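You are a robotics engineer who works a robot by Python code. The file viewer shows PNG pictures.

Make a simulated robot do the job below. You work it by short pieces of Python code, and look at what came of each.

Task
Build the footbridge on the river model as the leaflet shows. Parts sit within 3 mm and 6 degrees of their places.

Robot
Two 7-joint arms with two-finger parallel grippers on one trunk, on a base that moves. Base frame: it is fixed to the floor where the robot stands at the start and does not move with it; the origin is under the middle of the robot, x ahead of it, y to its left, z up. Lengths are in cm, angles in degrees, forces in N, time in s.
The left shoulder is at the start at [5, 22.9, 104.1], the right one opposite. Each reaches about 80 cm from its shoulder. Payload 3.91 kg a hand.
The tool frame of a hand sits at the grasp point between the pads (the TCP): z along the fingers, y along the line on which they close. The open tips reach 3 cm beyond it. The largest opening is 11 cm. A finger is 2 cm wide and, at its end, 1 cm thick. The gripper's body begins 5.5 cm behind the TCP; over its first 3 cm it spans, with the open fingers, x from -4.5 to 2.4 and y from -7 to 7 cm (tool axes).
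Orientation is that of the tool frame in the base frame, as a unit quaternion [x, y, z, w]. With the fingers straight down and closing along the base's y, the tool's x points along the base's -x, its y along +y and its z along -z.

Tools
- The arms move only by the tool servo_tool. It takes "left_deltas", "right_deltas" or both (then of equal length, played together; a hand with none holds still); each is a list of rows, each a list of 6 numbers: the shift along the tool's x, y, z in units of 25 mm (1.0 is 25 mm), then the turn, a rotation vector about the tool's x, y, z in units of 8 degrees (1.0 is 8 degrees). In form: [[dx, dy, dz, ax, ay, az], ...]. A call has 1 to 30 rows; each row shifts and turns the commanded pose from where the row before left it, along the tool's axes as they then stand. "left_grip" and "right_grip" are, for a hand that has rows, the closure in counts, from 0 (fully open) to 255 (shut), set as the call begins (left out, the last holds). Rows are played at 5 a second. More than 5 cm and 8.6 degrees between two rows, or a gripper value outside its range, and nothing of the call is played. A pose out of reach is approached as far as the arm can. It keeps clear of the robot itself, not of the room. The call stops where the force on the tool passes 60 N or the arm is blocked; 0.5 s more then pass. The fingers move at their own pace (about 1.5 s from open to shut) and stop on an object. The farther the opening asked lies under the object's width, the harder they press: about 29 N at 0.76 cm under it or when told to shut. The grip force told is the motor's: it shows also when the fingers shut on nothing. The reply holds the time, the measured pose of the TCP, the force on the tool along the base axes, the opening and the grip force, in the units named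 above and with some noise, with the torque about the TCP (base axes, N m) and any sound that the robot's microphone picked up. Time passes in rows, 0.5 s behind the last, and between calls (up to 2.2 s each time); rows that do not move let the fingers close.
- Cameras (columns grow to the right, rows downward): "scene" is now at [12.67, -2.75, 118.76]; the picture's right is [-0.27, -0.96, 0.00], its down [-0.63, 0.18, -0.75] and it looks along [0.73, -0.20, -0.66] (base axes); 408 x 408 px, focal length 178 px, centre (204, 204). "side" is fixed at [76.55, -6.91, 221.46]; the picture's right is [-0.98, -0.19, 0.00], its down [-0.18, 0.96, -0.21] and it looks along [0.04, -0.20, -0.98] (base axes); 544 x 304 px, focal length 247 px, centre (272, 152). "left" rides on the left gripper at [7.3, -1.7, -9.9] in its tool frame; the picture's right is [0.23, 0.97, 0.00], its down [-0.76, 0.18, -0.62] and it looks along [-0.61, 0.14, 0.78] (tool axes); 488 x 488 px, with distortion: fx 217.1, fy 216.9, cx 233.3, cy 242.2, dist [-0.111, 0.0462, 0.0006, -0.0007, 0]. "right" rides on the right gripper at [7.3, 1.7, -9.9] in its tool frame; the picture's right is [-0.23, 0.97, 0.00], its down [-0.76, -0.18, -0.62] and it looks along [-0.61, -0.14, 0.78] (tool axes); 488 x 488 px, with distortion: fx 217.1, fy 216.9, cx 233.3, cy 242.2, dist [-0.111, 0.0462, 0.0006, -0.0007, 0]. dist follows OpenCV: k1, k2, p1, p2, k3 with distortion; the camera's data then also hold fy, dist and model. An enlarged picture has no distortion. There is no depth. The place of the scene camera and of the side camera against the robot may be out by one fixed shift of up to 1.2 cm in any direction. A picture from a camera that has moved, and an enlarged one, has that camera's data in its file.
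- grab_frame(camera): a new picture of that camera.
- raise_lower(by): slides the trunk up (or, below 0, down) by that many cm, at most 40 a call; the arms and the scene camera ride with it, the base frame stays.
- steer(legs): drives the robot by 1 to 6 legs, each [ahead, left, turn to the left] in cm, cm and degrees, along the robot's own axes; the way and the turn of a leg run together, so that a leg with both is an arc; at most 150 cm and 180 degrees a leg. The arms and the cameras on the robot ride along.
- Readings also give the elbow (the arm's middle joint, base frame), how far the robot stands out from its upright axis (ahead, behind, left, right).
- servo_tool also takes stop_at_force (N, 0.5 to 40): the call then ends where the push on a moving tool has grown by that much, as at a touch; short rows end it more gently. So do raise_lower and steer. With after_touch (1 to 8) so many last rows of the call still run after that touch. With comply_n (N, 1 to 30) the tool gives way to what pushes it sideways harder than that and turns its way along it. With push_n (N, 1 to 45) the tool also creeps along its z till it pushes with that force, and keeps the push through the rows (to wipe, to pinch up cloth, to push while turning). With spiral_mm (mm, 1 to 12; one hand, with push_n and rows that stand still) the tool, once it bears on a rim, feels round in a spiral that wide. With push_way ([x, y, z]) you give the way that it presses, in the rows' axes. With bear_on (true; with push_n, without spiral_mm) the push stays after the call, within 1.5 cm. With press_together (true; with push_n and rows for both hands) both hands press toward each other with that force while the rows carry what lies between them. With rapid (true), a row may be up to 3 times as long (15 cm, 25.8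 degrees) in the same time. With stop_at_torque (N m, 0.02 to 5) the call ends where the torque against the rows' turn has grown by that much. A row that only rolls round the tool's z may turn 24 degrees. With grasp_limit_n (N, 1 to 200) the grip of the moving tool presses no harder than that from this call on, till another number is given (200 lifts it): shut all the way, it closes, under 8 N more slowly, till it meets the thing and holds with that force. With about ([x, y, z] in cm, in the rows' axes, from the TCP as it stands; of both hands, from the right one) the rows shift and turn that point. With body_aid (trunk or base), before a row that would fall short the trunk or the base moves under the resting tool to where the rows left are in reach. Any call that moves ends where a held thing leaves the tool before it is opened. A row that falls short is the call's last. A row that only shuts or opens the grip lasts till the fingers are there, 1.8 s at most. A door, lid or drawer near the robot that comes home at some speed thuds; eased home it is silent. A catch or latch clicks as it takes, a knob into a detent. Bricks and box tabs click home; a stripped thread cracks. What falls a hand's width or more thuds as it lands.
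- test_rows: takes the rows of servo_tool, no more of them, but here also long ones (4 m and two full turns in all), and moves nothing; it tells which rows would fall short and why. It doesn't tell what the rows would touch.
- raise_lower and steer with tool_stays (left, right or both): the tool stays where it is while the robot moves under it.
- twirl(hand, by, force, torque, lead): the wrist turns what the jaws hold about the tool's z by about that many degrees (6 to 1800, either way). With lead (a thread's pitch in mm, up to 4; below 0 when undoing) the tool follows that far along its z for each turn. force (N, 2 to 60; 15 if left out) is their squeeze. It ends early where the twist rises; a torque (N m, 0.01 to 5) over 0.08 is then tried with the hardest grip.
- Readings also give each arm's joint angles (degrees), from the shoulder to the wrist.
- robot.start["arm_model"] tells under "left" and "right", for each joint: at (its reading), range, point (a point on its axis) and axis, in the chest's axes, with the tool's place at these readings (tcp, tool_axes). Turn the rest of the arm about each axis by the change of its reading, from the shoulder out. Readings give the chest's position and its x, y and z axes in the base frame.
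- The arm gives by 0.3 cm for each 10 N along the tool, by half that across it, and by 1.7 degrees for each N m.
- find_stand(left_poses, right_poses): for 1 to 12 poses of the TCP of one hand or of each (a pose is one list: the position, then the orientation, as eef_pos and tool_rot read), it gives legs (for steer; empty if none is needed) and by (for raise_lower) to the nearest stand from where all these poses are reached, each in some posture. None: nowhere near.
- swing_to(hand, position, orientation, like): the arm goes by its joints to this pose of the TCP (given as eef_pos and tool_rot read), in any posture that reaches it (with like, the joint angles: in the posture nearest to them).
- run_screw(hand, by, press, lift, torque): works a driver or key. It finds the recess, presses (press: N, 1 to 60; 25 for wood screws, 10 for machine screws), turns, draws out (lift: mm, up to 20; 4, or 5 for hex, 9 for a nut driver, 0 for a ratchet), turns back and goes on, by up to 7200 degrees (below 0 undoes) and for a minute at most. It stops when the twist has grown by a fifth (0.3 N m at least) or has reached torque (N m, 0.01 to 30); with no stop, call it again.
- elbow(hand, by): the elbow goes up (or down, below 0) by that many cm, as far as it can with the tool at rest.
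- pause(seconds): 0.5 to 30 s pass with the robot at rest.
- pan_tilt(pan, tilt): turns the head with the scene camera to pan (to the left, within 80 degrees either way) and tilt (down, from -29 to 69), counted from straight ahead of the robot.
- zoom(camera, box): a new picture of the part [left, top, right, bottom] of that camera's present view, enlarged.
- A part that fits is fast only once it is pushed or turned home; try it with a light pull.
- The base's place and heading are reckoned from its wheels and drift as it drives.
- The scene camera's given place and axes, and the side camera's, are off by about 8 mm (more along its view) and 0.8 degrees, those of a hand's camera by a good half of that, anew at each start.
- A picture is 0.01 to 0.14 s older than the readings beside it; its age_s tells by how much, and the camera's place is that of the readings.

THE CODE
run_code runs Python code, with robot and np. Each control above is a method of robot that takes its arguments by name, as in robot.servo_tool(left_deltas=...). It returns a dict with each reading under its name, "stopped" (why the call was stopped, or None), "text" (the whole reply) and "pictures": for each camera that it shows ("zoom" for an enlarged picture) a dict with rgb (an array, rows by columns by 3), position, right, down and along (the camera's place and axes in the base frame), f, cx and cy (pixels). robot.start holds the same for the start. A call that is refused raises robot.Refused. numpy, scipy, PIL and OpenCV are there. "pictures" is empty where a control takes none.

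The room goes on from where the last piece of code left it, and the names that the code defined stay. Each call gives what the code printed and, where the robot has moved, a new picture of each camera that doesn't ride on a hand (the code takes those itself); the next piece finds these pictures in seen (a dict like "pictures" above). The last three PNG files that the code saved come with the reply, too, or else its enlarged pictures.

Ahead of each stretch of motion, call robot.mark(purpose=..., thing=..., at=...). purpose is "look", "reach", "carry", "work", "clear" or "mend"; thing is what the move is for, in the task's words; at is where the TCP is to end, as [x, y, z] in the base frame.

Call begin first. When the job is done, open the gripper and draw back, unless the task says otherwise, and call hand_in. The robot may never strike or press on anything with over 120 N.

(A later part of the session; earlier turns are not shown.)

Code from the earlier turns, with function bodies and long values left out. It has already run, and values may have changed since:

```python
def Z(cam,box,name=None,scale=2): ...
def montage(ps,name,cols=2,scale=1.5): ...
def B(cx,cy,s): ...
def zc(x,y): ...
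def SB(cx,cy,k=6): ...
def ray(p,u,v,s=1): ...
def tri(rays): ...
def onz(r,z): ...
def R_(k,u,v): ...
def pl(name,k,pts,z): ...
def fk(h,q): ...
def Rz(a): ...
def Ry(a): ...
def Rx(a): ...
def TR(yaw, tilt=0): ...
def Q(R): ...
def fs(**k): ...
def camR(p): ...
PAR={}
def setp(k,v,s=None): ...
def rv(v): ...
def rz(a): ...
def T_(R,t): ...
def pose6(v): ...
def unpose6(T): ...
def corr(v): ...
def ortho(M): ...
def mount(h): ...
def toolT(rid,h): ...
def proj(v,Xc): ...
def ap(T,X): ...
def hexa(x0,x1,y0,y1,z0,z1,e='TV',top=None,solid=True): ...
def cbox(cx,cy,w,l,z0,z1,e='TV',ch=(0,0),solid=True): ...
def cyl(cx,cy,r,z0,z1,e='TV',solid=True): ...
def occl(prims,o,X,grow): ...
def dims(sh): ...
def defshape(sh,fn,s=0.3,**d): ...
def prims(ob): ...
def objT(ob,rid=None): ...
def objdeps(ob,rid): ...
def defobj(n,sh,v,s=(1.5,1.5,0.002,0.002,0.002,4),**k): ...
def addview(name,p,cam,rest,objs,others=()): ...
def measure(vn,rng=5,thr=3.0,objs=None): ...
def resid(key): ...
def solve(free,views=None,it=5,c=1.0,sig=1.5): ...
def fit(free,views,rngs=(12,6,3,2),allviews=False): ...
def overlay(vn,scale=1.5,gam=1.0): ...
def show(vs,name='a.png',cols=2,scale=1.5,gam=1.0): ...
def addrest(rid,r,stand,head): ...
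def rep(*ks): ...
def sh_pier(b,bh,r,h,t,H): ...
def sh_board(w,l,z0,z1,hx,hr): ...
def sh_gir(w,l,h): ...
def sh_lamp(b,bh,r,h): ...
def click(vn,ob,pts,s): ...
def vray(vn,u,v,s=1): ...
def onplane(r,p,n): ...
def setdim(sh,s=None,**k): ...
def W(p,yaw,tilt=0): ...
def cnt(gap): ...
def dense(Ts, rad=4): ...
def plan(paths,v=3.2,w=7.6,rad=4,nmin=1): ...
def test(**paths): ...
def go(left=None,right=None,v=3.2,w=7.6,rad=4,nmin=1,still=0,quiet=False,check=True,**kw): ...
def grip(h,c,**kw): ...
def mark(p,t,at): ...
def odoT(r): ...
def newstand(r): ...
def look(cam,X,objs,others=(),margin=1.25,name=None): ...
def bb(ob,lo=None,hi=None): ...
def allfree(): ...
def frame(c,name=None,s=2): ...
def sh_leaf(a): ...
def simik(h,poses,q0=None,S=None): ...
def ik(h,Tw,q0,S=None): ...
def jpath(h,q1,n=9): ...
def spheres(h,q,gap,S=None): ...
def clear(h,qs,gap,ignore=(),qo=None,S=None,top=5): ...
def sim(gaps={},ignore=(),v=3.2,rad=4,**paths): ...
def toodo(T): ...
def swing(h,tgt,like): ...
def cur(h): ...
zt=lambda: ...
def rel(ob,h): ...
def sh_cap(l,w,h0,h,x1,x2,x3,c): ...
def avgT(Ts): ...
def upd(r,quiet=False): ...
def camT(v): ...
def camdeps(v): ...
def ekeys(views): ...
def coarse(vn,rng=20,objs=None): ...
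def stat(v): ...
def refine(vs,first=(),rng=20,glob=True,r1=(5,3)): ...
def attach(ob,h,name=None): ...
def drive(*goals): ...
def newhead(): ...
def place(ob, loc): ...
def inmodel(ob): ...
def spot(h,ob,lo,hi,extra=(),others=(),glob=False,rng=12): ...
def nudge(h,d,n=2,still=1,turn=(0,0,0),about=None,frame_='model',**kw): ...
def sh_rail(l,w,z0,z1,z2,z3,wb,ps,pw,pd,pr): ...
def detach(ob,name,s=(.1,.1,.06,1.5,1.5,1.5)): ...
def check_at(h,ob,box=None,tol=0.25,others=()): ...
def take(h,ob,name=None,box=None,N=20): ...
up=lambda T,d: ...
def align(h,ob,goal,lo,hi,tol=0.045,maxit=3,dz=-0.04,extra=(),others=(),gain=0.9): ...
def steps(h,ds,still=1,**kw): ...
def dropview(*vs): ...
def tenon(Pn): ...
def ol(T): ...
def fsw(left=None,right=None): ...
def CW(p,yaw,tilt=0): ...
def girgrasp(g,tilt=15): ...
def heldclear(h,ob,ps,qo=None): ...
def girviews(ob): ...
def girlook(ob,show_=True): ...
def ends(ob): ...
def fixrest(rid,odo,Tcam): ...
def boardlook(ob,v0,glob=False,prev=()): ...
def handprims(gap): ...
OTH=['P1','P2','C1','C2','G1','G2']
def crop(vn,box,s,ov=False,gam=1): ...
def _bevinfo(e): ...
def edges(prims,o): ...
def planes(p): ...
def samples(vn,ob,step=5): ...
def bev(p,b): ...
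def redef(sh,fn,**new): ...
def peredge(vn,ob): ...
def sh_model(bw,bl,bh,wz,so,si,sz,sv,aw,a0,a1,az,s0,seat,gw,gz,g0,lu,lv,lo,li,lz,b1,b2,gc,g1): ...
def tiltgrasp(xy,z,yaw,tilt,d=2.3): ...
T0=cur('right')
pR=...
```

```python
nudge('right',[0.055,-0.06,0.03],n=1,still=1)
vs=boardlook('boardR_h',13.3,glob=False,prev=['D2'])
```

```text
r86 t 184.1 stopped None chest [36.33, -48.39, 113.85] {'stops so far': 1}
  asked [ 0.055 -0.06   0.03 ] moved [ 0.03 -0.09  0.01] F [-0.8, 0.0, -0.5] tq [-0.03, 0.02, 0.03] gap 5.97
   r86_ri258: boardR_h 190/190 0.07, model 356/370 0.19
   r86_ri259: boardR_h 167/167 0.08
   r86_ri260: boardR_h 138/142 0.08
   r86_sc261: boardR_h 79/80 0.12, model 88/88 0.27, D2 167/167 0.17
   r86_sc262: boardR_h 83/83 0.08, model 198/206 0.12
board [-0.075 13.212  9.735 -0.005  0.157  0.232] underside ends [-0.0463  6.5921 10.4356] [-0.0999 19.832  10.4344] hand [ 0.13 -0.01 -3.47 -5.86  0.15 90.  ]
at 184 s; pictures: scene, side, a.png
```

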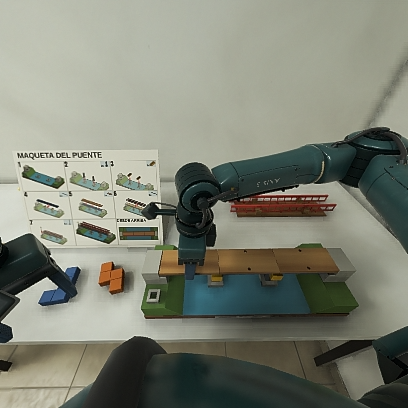

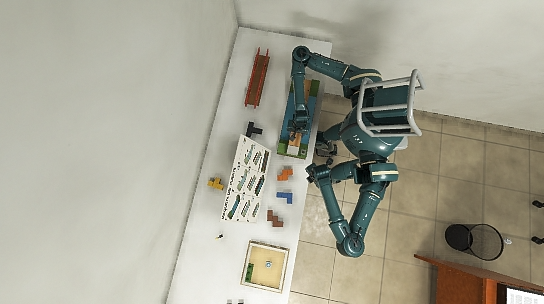

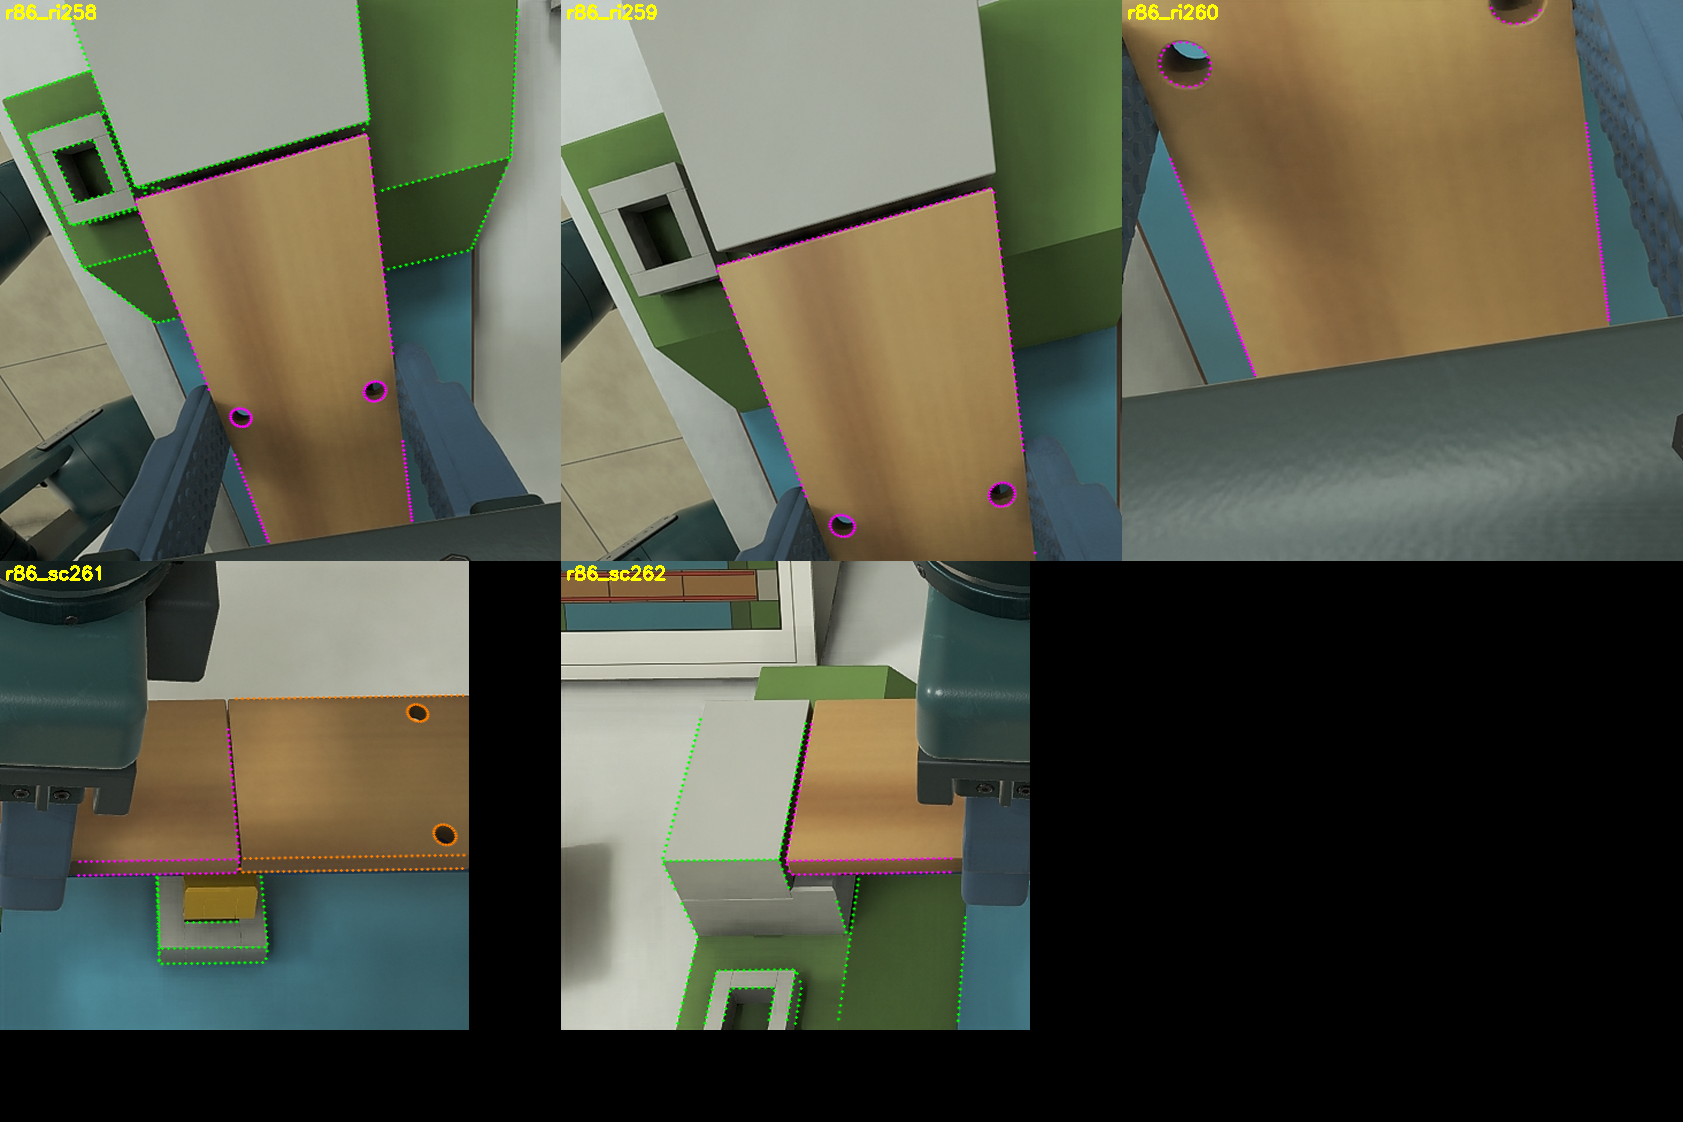

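```python
vs=refine([look('scene',bb('railN',(-1,-20,0),(7,0,4.2)),['railN','railF'],margin=1.05),look('scene',bb('railN',(-1,0,0),(7,20,4.2)),['railN','railF'],margin=1.05)],['railN','railF'],rng=8,glob=False);rep('railN','railF')
Tr=objT('railN');yr=np.degrees(np.arctan2(Tr[1,0],Tr[0,0]));print(Tr[:3,3],yr,dims('rail'))
T0=cur('right');Tg=W(Tr[:3,3]+[0,0,4.8],yr-90,0)
pR=[up(T0,6.5),W([84,-60,99],-91,-3),up(Tg,11),up(Tg,5.5)]
sim(right=pR,gaps={'right':7.8},ignore=('boardR_h',))
show(vs,'a.png',2,1.8,.85)
```

```text
r86_sc263: railN 330/371 0.18
   r86_sc264: railN 40/42 0.14
railN [ 97.165 -79.162   0.503   0.03   -0.34   -0.961] sd [0.15  0.133 0.128 0.093 0.446 0.124]
railF [102.65 -79.25   0.62   0.     0.    -0.8 ] sd [1.  1.  0.2 0.1 1.5 1. ]
[ 97.1648 -79.1622  80.4972] -0.9615191705021894 {'l': np.float64(39.24916850259457), 'w': np.float64(0.5860901828461691), 'z0': np.float64(0.9677926249945304), 'z1': np.float64(1.315309766563092), 'z2': np.float64(3.171361484240378), 'z3': np.float64(4.130883670935784), 'wb': np.float64(0.5876433588241586), 'ps': np.float64(2.774654528858984), 'pw': np.float64(0.3198459108458919), 'pd': np.float64(13.335873561211432), 'pr': np.float64(0.28087190058395395)}
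right 6 [ 77.9 -53.4  99.3] q [ 96.  46. -88. 116. -83.  89.  -5.] elb [ 73. -84. 116.] err 0.000
right 12 [ 89.2 -67.6  97.9] q [ 94.  59. -90.  97. -86.  92. -37.] elb [ 69. -90. 115.] err 0.000
right 19 [ 97.2 -79.2  90.8] q [ 87.  59. -93.  70. -90.  84. -64.] elb [ 69. -90. 113.] err 0.000
  clear right [('G1', (1.2, 'finger', 0)), ('G2', (1.3, 'finger', 0)), ('railF', (3.0, 'finger', 19)), ('railN', (3.1, 'finger', 19)), ('C1', (3.7, 'finger', 0))]
19 every row is in reach
at 184 s; pictures: scene, side, a.png
```

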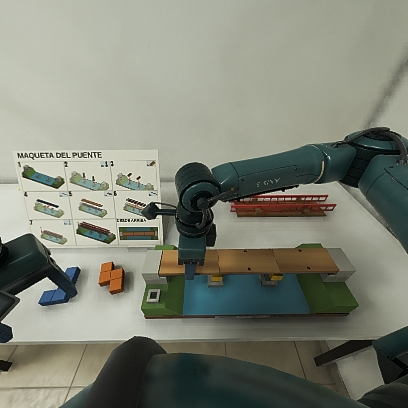

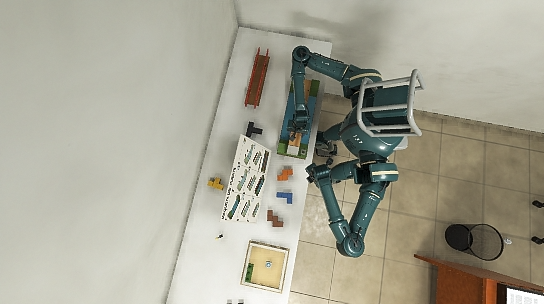

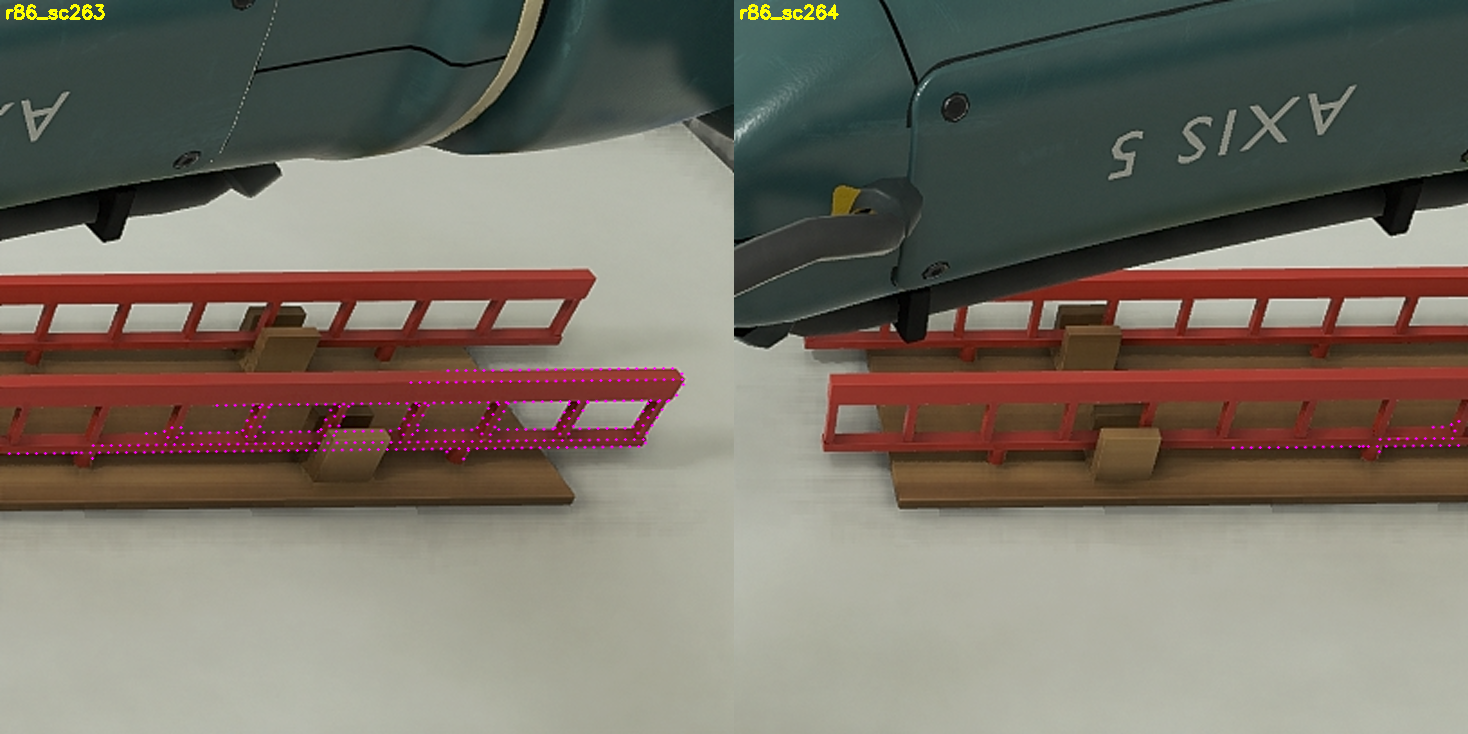

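```python
mark('clear','deck board',up(T0,6.5))
grip('right',cnt(7.6));detach('boardR_h','D3')
T1=W(T0[:3,3]+[2.0,-2.2,6.6],-91,-5.5)
go(right=[up(T0,6.0),T1],rad=2,quiet=True)
mark('reach','railing',Tg)
go(right=[W([84,-61,99],-91,-3),up(Tg,10),up(Tg,4.5)],still=1,right_grip=cnt(2.6))
PAR['railF'][:]=[102.77,-79.3,0.54,0,0,-0.9]
vs=refine([look('right',bb('railN',(-1,-10,0),(1,10,4.2)),['railN','railF'],margin=1.05),look('right',bb('railN',(-1,-20,0),(7,-5,4.2)),['railN','railF'],margin=1.05),look('right',bb('railN',(-1,4,0),(7,14,4.2)),['railN','railF'],margin=1.05),
  look('scene',bb('railN',(-1,-20,0),(7,0,4.2)),['railN','railF'],margin=1.05),look('scene',bb('railN',(-1,0,0),(7,20,4.2)),['railN','railF'],margin=1.05)],['railN','railF'],rng=8,glob=False);rep('railN','railF')
show(vs,'a.png',3,1.2,.85)
vs2=refine([look('scene',bb(d),['D1','D2','D3','model'],OTH) for d in ('D1','D2','D3')],['D3'],rng=8,glob=False)
for d in ('D1','D2','D3'):print(inmodel(d))
show(vs2,'b.png',3,1.4,.85)
```

```text
r87 t 184.9 stopped None chest [36.33, -48.39, 113.85] {'left_mean force': [-0.14, -0.13, 0.14], 'right_mean force': [0.19, -0.12, 0.01], 'stops so far': 1}
  left [ 59.23 -22.87  99.63   0.07   0.07  43.5 ] F [-0.6, 0.7, 0.6] gap 7.59 0.0 elb [ 44.   4. 121.] q [ 114.   58. -104.  139.  -77.   85.  -72.]
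  right [ 70.96 -45.76  93.19  -0.02   5.88 -90.95] F [0.1, -0.3, 0.1] gap 7.59 0.0 elb [ 77. -76. 114.] q [ 90.  32. -94. 121. -94.  81.  14.]
r88 t 186.3 stopped None chest [36.33, -48.38, 113.85] {'stops so far': 1}
  miss right [0.04 0.08 0.01] [-0.06  0.02  0.18]
r89 t 189.9 stopped None chest [36.3, -48.32, 113.75] {'stops so far': 1}
  left [ 59.21 -22.86  99.65   0.04   0.07  43.46] F [0.3, 0.1, 0.1] gap 7.59 0.0 elb [ 44.   4. 121.] q [ 114.   58. -104.  139.  -76.   85.  -72.]
  right [ 97.17 -79.23  89.84   0.12   0.21 -90.86] F [-0.7, 0.6, 0.4] gap 2.73 0.1 elb [ 71. -89. 112.] q [ 85.  58. -92.  69. -90.  83. -64.]
  miss right [ 0.   -0.07  0.04] [ 0.21 -0.13  0.1 ]
   r89_ri265: railN 789/879 0.35, railF 713/857 0.15
   r89_ri266: railN 450/563 0.42, railF 300/376 0.34
   r89_ri267: railN 507/604 0.33, railF 508/613 0.20
   r89_sc268: railN 477/519 0.21, railF 314/346 0.15
   r89_sc269: railN 470/506 0.24, railF 435/472 0.16
railN [ 97.091 -79.193   0.543   0.024   0.164  -1.015] sd [0.051 0.053 0.051 0.047 0.092 0.045]
railF [102.685 -79.269   0.561  -0.007   0.044  -1.047] sd [0.052 0.052 0.056 0.056 0.115 0.057]
   r89_sc270: D1 254/257 0.16, D2 38/38 0.14, model 175/180 0.13
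   r89_sc271: D1 56/56 0.18, D2 226/229 0.20, D3 51/51 0.11, model 114/114 0.16
   r89_sc272: D2 23/23 0.34, D3 288/289 0.09, model 253/263 0.14
[  0.024 -13.411   9.744   0.057  -0.067   0.148]
[ 0.009 -0.114  9.73   0.143 -0.087  0.296]
[-0.05  13.2    9.718  0.151 -0.159  0.303]
at 190 s; pictures: scene, side, a.png, b.png
```

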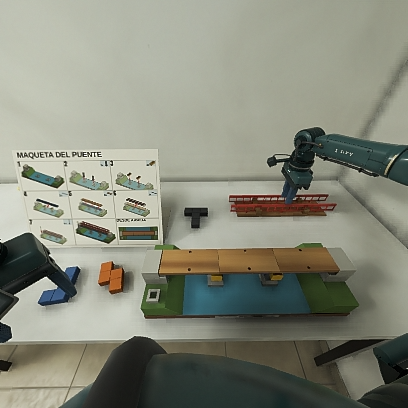

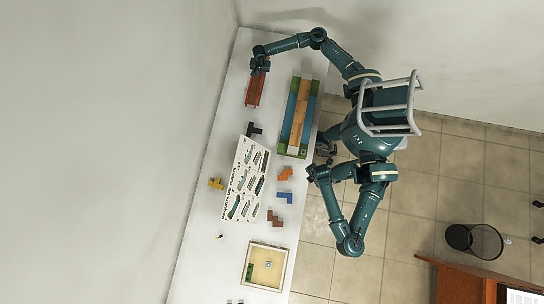

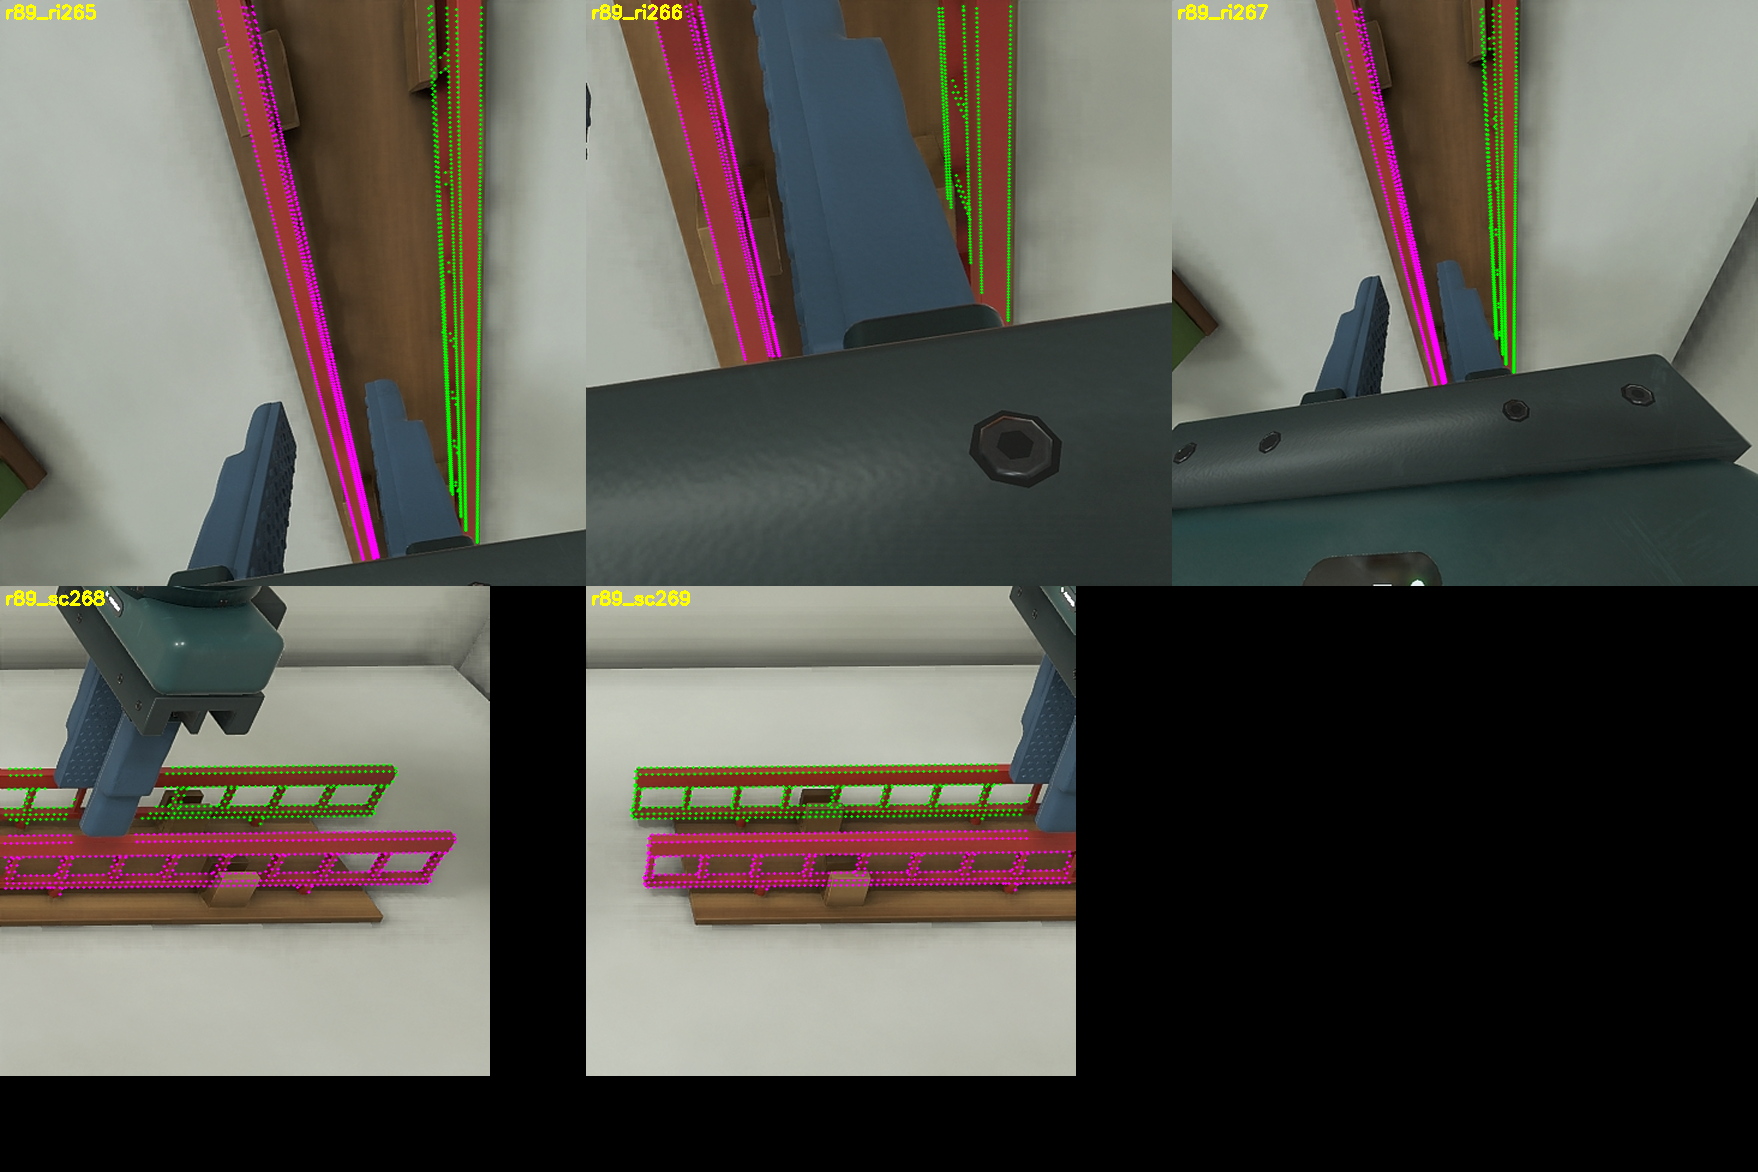

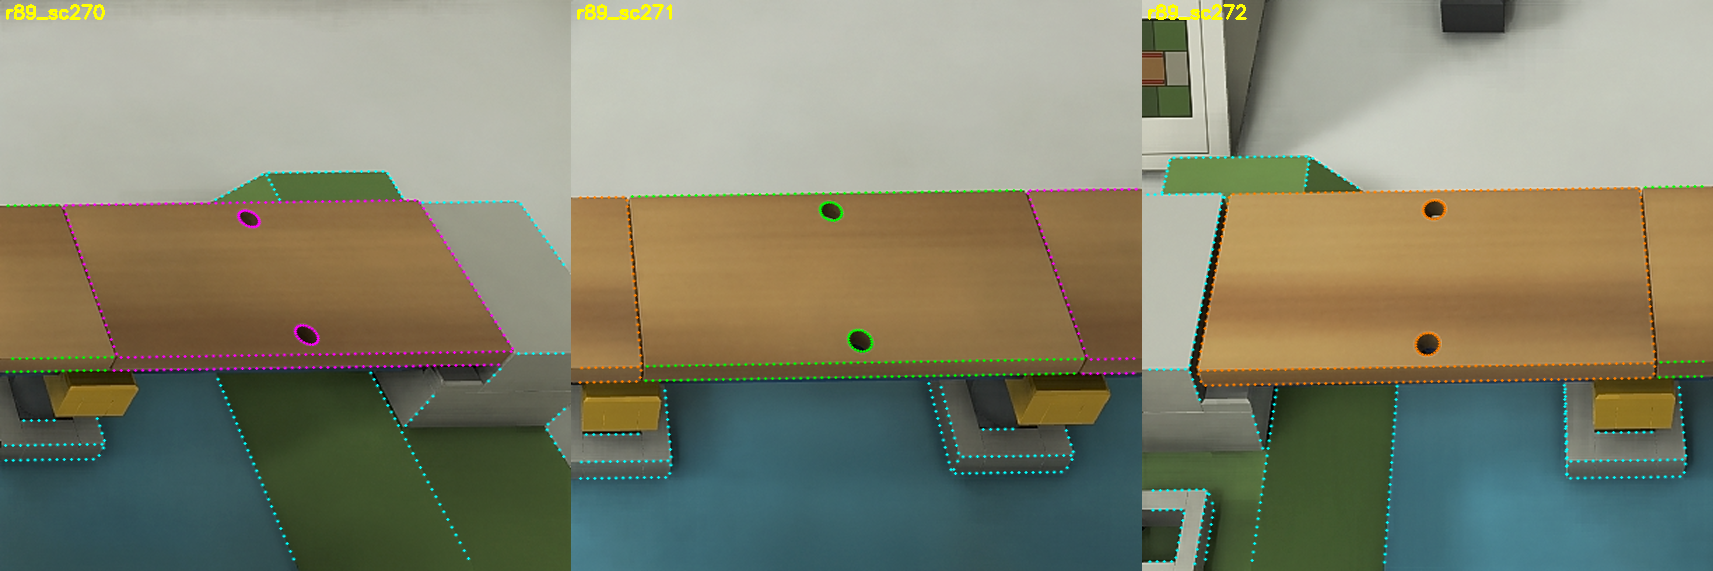

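```python
Tr=objT('railN');yr=np.degrees(np.arctan2(Tr[1,0],Tr[0,0]));Tg=W(Tr[:3,3]+[0.01,0,4.7],yr-90,0)
go(right=[Tg],v=1.5,still=1,stop_at_force=6)
def railviews(ob,extra=(),others=()):
    o=[ob]+list(extra)
    return [look('right',bb(ob,(-1,-3,0),(1,8,4.2)),o,others,margin=1.05),look('scene',bb(ob,(-1,-20,0),(1,-5,4.2)),o,others,margin=1.05),look('scene',bb(ob,(-1,5,0),(1,20,4.2)),o,others,margin=1.05)]
vs=refine(railviews('railN',['railF']),['railN'],rng=8,glob=False);print(rel('railN','right'));show(vs,'a.png',3,1.2,.85)
```

```text
r90 t 192.3 stopped None chest [36.29, -48.32, 113.75] {'stops so far': 1}
  left [ 59.2  -22.86  99.65   0.04   0.07  43.46] F [0.0, -0.4, 0.2] gap 7.59 0.1 elb [ 44.   4. 121.] q [ 114.   58. -104.  139.  -76.   85.  -72.]
  right [ 97.1  -79.33  85.25   0.17   0.21 -90.81] F [0.2, -0.1, -0.3] gap 2.73 0.1 elb [ 71. -89. 110.] q [ 80.  57. -93.  67. -91.  78. -65.]
  miss right [-0.   -0.14  0.01] [ 0.21 -0.18  0.2 ]
   r90_ri273: railN 665/734 0.54, railF 582/687 0.18
   r90_sc274: railN 348/381 0.20, railF 161/168 0.16
   r90_sc275: railN 406/443 0.19, railF 391/428 0.13
[-0.041  0.022 -4.739 -0.21   0.015 89.796]
at 192 s; pictures: scene, side, a.png
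```

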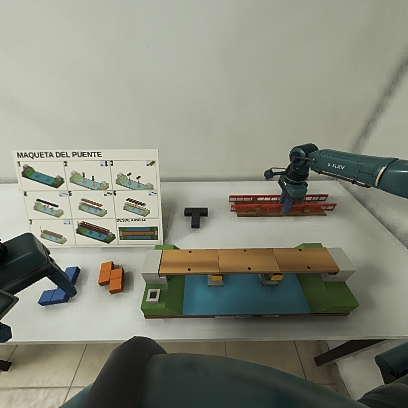

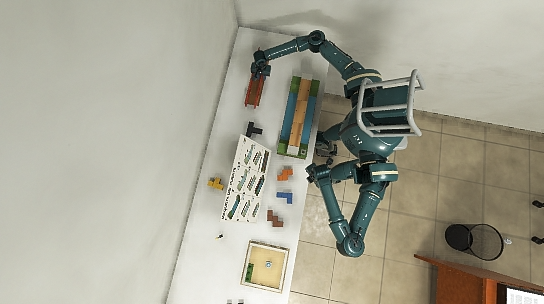

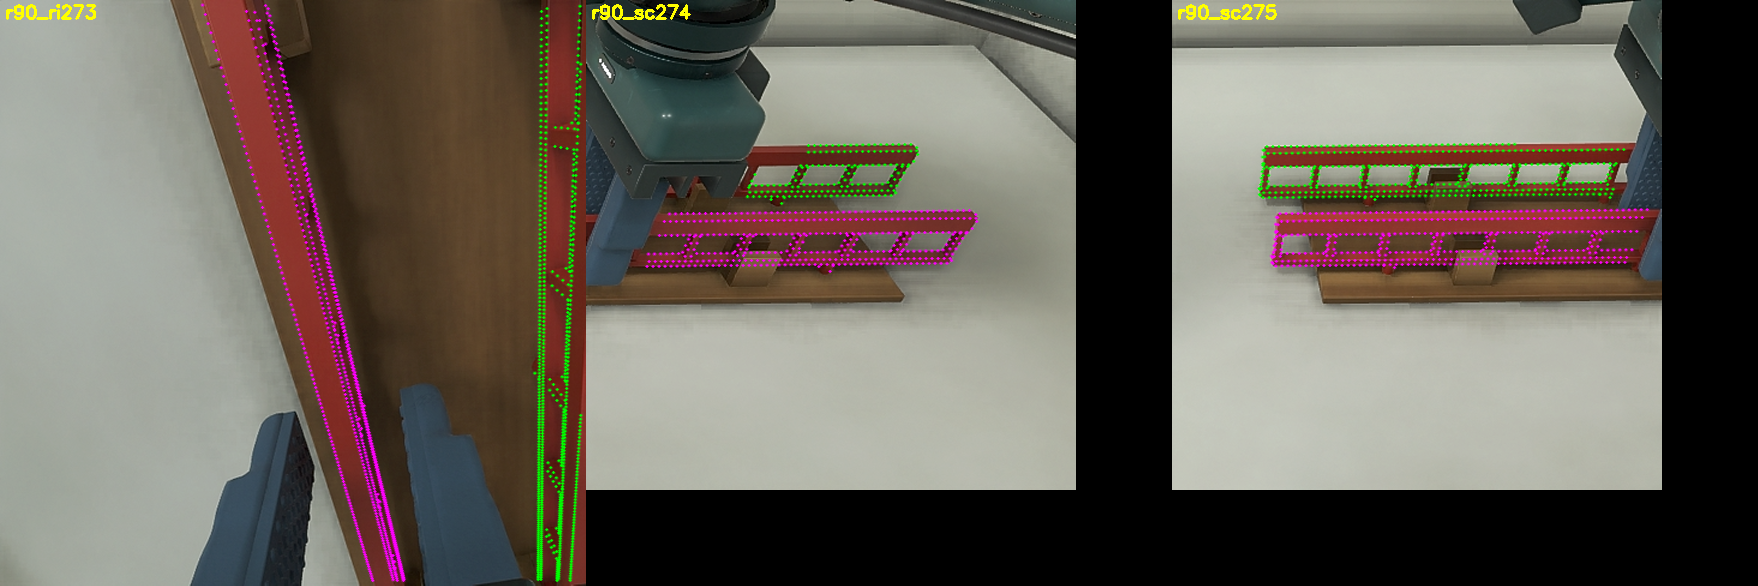

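```python
nm=attach('railN','right');grip('right',255,grasp_limit_n=30)
def holes(side):
    return np.array([ap(pose6(inmodel(d)),[side*2.296,0,1.523]) for d in ('D1','D2','D3')])
def railgoal(side):
    H=holes(side);c=H.mean(0);d=H[2]-H[0];return c,np.degrees(np.arctan2(-d[0],d[1])),np.degrees(np.arctan2(d[2],d[1]))
print(holes(1),railgoal(1));print(holes(-1),railgoal(-1))
c,yw,rx=railgoal(1)
mark('carry','railing',place('railN_h',[c[0],c[1],10.29,0,0,yw]))
T0=cur('right');go(right=[up(T0,4.5)],v=1.2,stop_at_force=6)
vs=refine(railviews('railN_h',['railF']),['railN_h'],rng=8,glob=False);rep('railN_h');show(vs,'a.png',3,1.2,.85)
pR=[up(T0,13),place('railN_h',[c[0]+3,c[1]-2.5,14.5,0,0,yw]),place('railN_h',[c[0],c[1],12.3,0,0,yw])]
sim(right=pR,gaps={'right':0.6});heldclear('right','railN_h',plan(dict(right=pR),rad=4)[1]['right'])
```

```text
railN_h [-0.0411  0.0224 -4.7387 -0.2096  0.0147 89.7965]
r91 t 193.2 stopped None chest [36.29, -48.32, 113.75] {'left_mean force': [0.04, -0.16, -0.02], 'right_mean force': [-0.21, 0.1, 0.18], 'stops so far': 1}
  left [ 59.21 -22.85  99.65   0.08   0.06  43.46] F [-0.7, 0.1, 0.1] gap 7.59 0.0 elb [ 44.   4. 121.] q [ 114.   58. -104.  139.  -76.   85.  -72.]
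  right [ 97.07 -79.33  85.24   0.18  -0.3  -90.94] F [0.7, -0.3, -0.3] gap 0.54 29.0 elb [ 71. -89. 110.] q [ 80.  57. -93.  67. -91.  78. -65.]
[[  2.3182 -13.4066  11.2697]
 [  2.3027  -0.106   11.2565]
 [  2.2418  13.2081  11.2474]] (array([ 2.2875, -0.1015, 11.2578]), np.float64(0.16460125415703045), np.float64(-0.04805598348332836))
[[ -2.2738 -13.4184  11.2643]
 [ -2.2893  -0.1297  11.2495]
 [ -2.3502  13.1838  11.2346]] (array([-2.3044, -0.1214, 11.2495]), np.float64(0.16454158515469136), np.float64(-0.06395906508837118))
r92 t 195.4 stopped None chest [36.32, -48.34, 113.87] {'stops so far': 1}
  left [ 59.23 -22.86  99.66   0.04   0.06  43.5 ] F [0.8, -0.8, 0.6] gap 7.59 0.0 elb [ 44.   4. 121.] q [ 114.   58. -104.  139.  -76.   85.  -72.]
  right [ 97.   -79.21  89.74   0.18  -0.28 -90.92] F [0.2, 0.2, -0.6] gap 0.54 28.9 elb [ 71. -89. 113.] q [ 86.  58. -94.  70. -90.  83. -64.]
  miss right [-0.07  0.12  0.  ] [ 0.02 -0.01  0.02]
   r92_ri276: railN_h 344/393 0.40, railF 801/991 0.22
   r92_sc277: railN_h 390/432 0.19, railF 52/55 0.24
   r92_sc278: railN_h 389/451 0.21, railF 105/113 0.15
railN_h [-0.052  0.035 -4.701  0.329 -0.346 89.923] sd [0.017 0.007 0.028 0.07  0.101 0.045]
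right 4 [ 94.9 -77.5  98.3] q [ 95.  61. -91.  79. -89.  94. -58.] elb [ 68. -91. 115.] err 0.000
right 9 [ 82.7 -67.2  98.9] q [ 96.  65. -90. 112. -85.  95. -27.] elb [ 67. -92. 115.] err 0.000
right 14 [ 73.  -58.9  97. ] q [ 95.  55. -91. 130. -85.  91.  -1.] elb [ 70. -89. 115.] err 0.000
  clear right [('D2', (2.7, 'finger', 14)), ('railF', (3.5, 'finger', 1)), ('G1', (3.7, 'finger', 14)), ('G2', (4.2, 'finger', 14)), ('C1', (4.9, 'finger', 14))]
14 every row is in reach
  held railN_h [('D1', (1.2, 14)), ('D2', (1.2, 14)), ('D3', (1.2, 14)), ('model', (1.3, 14)), ('G1', (2.2, 14))]
at 195 s; pictures: scene, side, a.png
```

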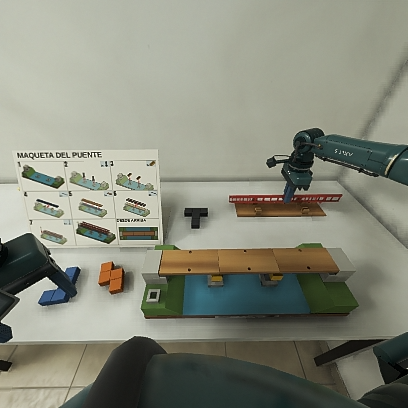

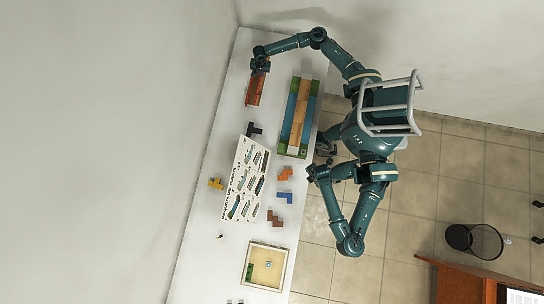

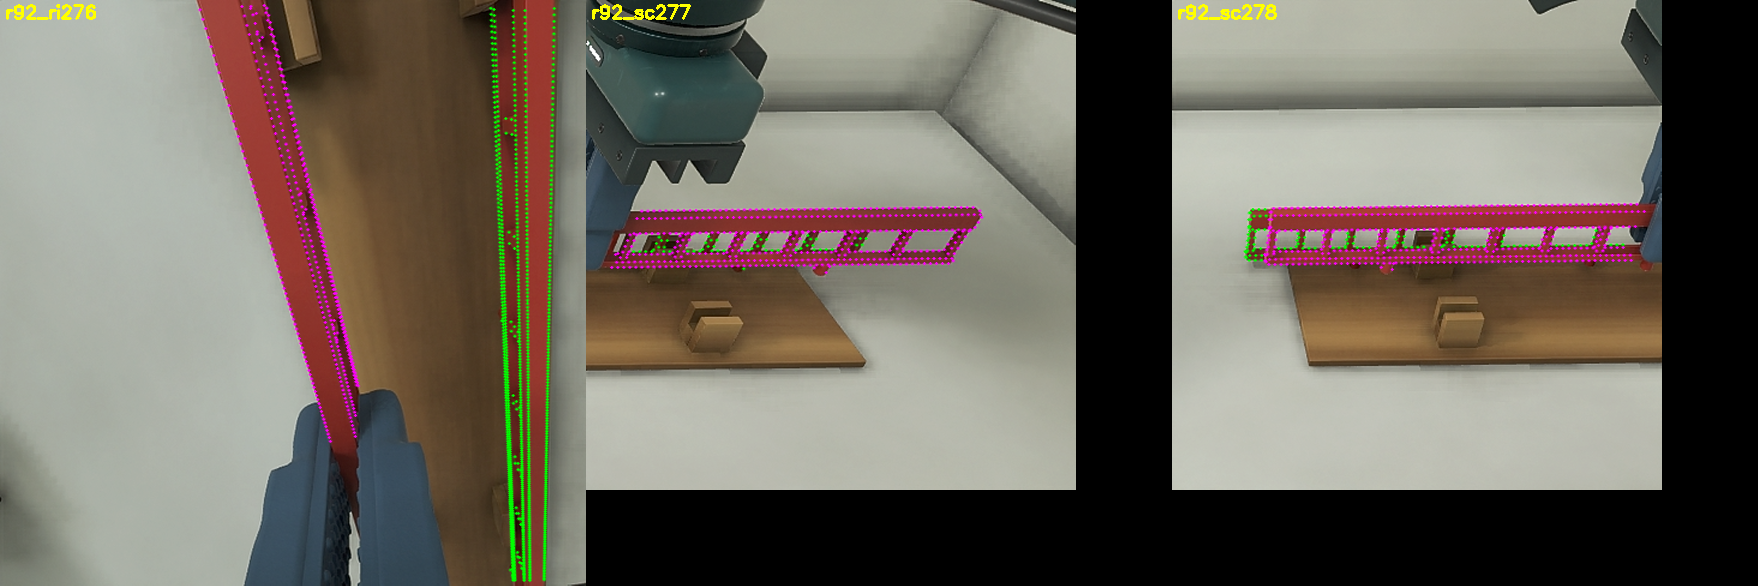

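```python
pR=[up(T0,13),place('railN_h',[c[0]+3,c[1]-2.5,14.5,0,0,yw]),place('railN_h',[c[0],c[1],12.0,0,0,yw])]
go(right=pR,still=2)
DK=['D1','D2','D3']
def raillook(ob,side,extra=(),glob=False):
    o=[ob]+DK+list(extra);oth=OTH+['model']
    vs=[look('right',bb(ob,(-3,-1,-1),(3,8,4.2)),o,oth,margin=1.0),look('scene',bb(ob,(-1,-18,-1),(1,-9,4.2)),o+['model'],OTH,margin=1.0),look('scene',bb(ob,(-1,9,-1),(1,18,4.2)),o+['model'],OTH,margin=1.0),look('scene',bb(ob,(-1,-1,-1),(1,8,4.2)),o,oth,margin=1.0)]
    vs=refine(vs,[ob],rng=8,glob=glob);m=inmodel(ob);T=pose6(m);H=holes(side)
    P=np.array([ap(T,[0,k*13.334,0]) for k in (-1,0,1)]);print('rail',m,'hand',np.round(PAR[ob],2));print('pin - hole\n',np.round(P-H,3));show(vs,'a.png',2,1.7,.85);return vs,P-H
vs,E=raillook('railN_h',1)
```

```text
r93 t 198.8 stopped None chest [36.32, -48.35, 113.84] {'left_mean force': [-0.08, -0.06, 0.33], 'right_mean force': [-0.18, 0.35, -0.48], 'stops so far': 1}
  left [ 59.22 -22.86  99.67   0.06   0.05  43.5 ] F [0.2, -0.4, -0.1] gap 7.59 0.0 elb [ 44.   4. 121.] q [ 114.   58. -104.  139.  -76.   85.  -72.]
  right [ 72.93 -58.8   96.79  -0.62  -0.13 -91.15] F [-0.4, -0.8, 0.1] gap 0.54 29.3 elb [ 72. -88. 115.] q [ 95.  55. -91. 130. -85.  90.  -1.]
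  miss right [-0.11  0.08  0.1 ] [ 0.2   0.27 -0.39]
   r93_ri279: railN_h 318/411 0.32, D2 124/124 0.28, D3 183/189 0.20
   r93_sc280: railN_h 468/498 0.23, D1 235/251 0.13, D2 8/15 0.24, model 52/54 0.16
   r93_sc281: railN_h 498/504 0.16, D2 8/8 0.18, D3 308/309 0.09, model 93/93 0.22
   r93_sc282: railN_h 379/386 0.17, D2 183/186 0.25, D3 97/97 0.10
rail [ 2.176  0.012 12.089  0.166  0.257 -0.073] hand [-0.07  0.03 -4.71  0.3  -0.33 90.02]
pin - hole
 [[-0.159  0.085  0.781]
 [-0.127  0.118  0.833]
 [-0.049  0.138  0.88 ]]
at 199 s; pictures: scene, side, a.png
```

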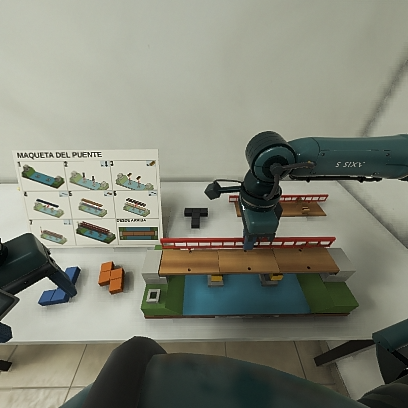

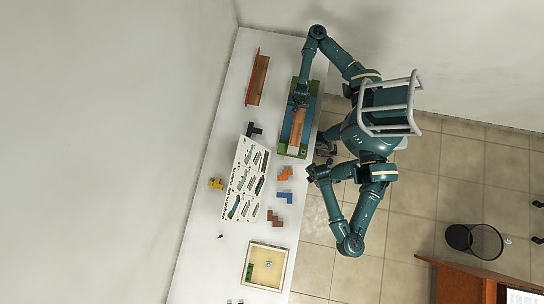

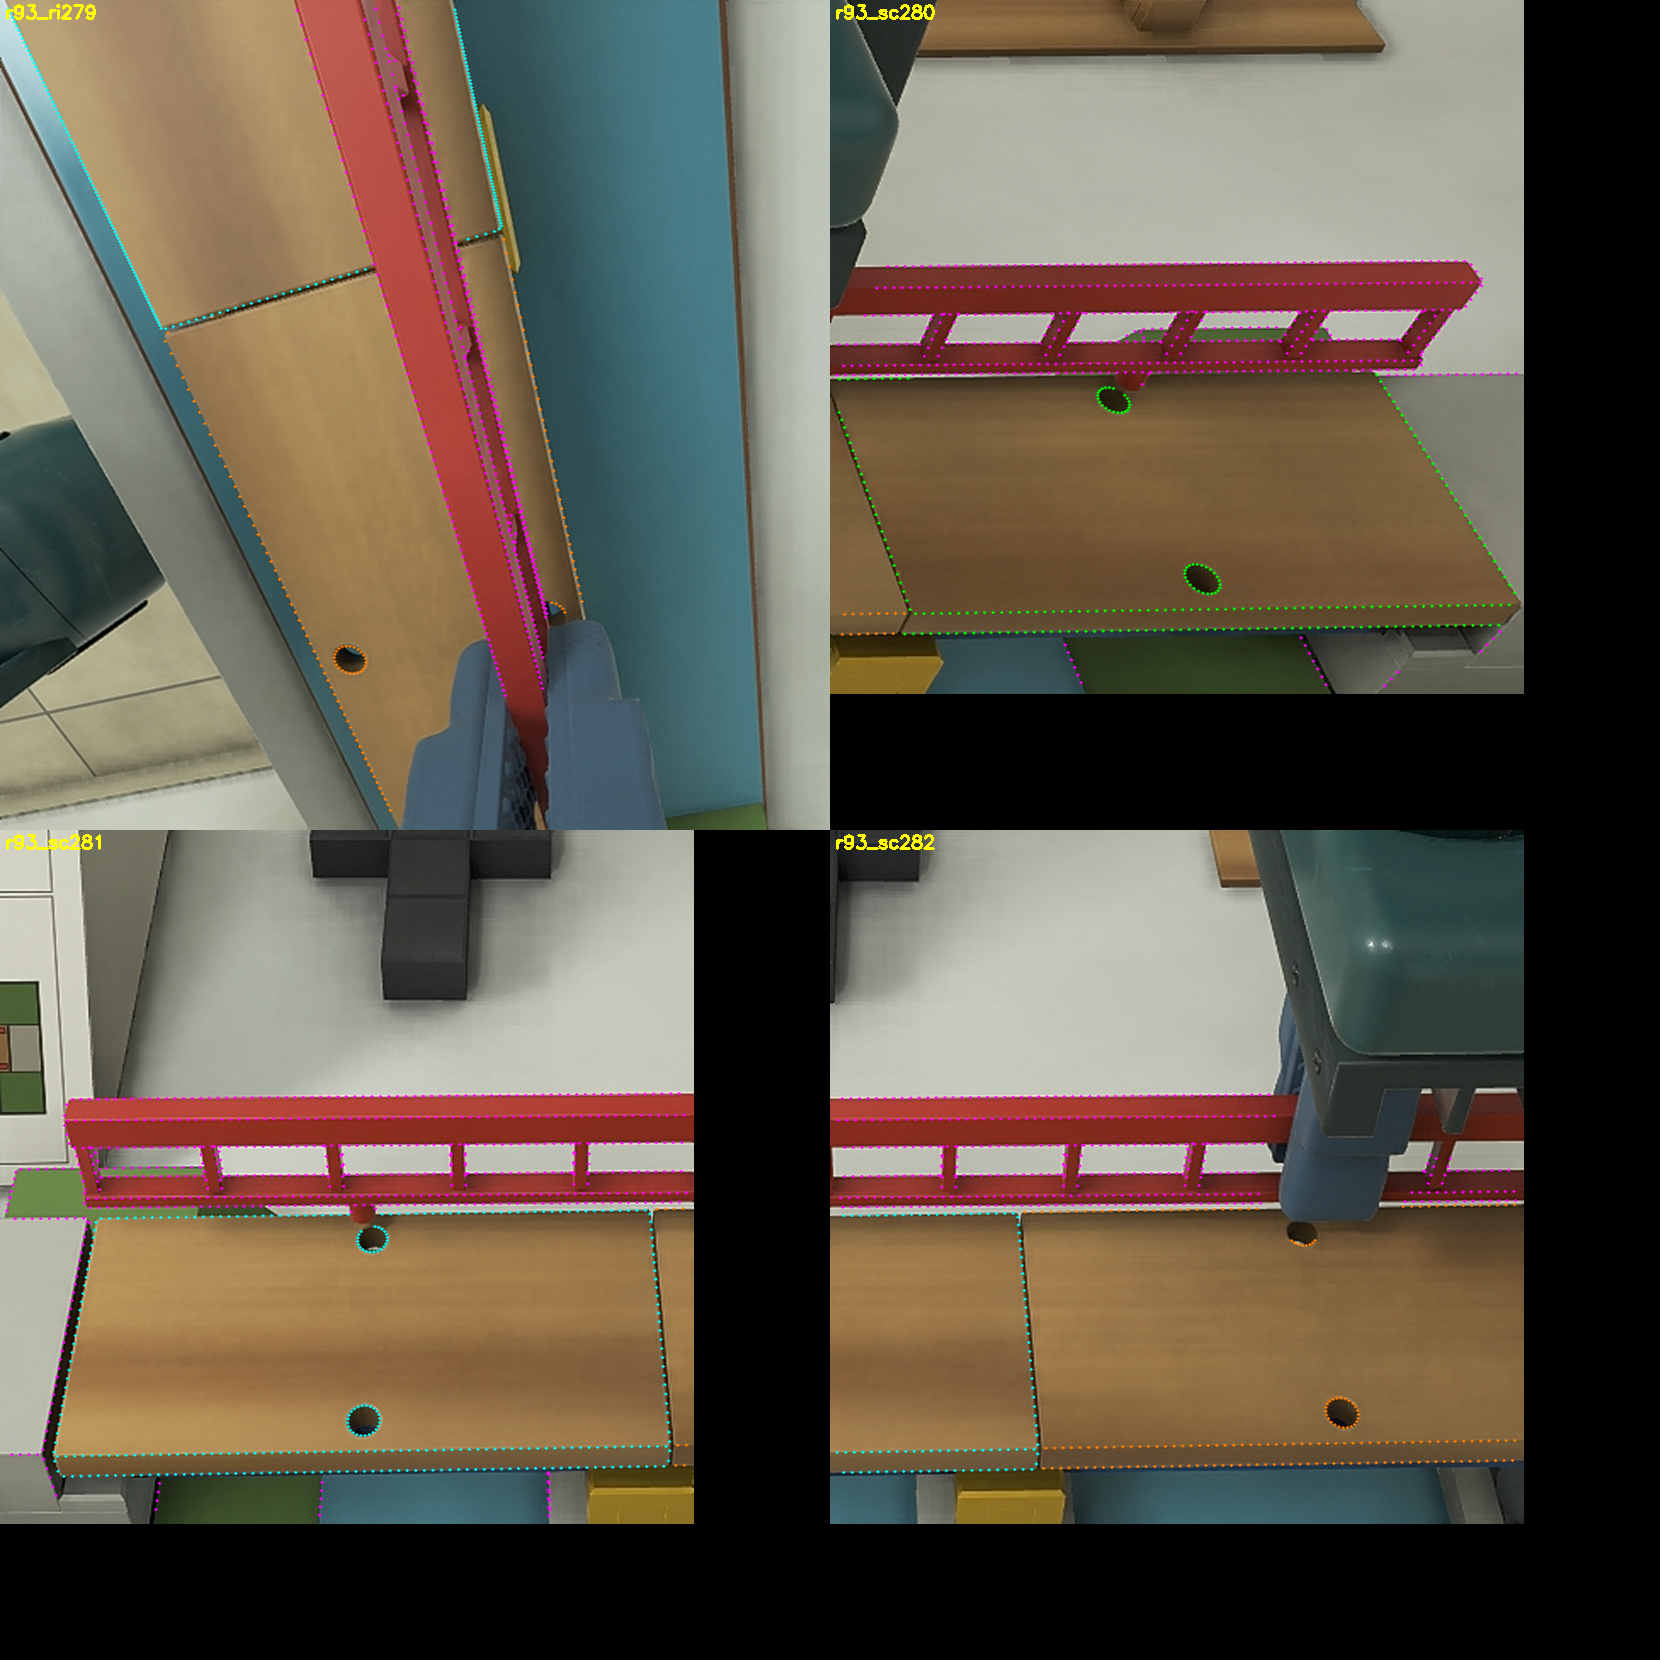

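```python
nudge('right',[0.10,-0.10,-0.62],n=2,still=2,turn=(-0.17,0,0.22),about=ap(objT('model'),[2.176,0.012,12.089]))
vs,E=raillook('railN_h',1)
```

```text
r94 t 199.6 stopped None chest [36.32, -48.34, 113.84] {'left_mean force': [-0.15, 0.21, -0.14], 'right_mean force': [-0.06, -0.2, -0.65], 'stops so far': 1}
  asked [ 0.1  -0.1  -0.62] moved [ 0.28 -0.09 -0.55] F [0.5, 0.8, -1.2] tq [0.02, 0.03, -0.01] gap 0.54
   r94_ri283: railN_h 332/412 0.35, D2 103/119 0.37, D3 185/186 0.21
   r94_sc284: railN_h 461/494 0.19, D1 208/233 0.11, D2 12/19 0.40, model 50/53 0.20
   r94_sc285: railN_h 484/498 0.18, D2 5/5 0.23, D3 244/245 0.09, model 92/92 0.24
   r94_sc286: railN_h 384/389 0.17, D2 136/136 0.28, D3 76/77 0.07
rail [ 2.399 -0.091 11.456  0.228  0.297 -0.111] hand [-0.01  0.03 -4.71  0.33 -0.26 90.02]
pin - hole
 [[ 0.055 -0.018  0.133]
 [ 0.096  0.015  0.2  ]
 [ 0.183  0.035  0.262]]
at 200 s; pictures: scene, side, a.png
```

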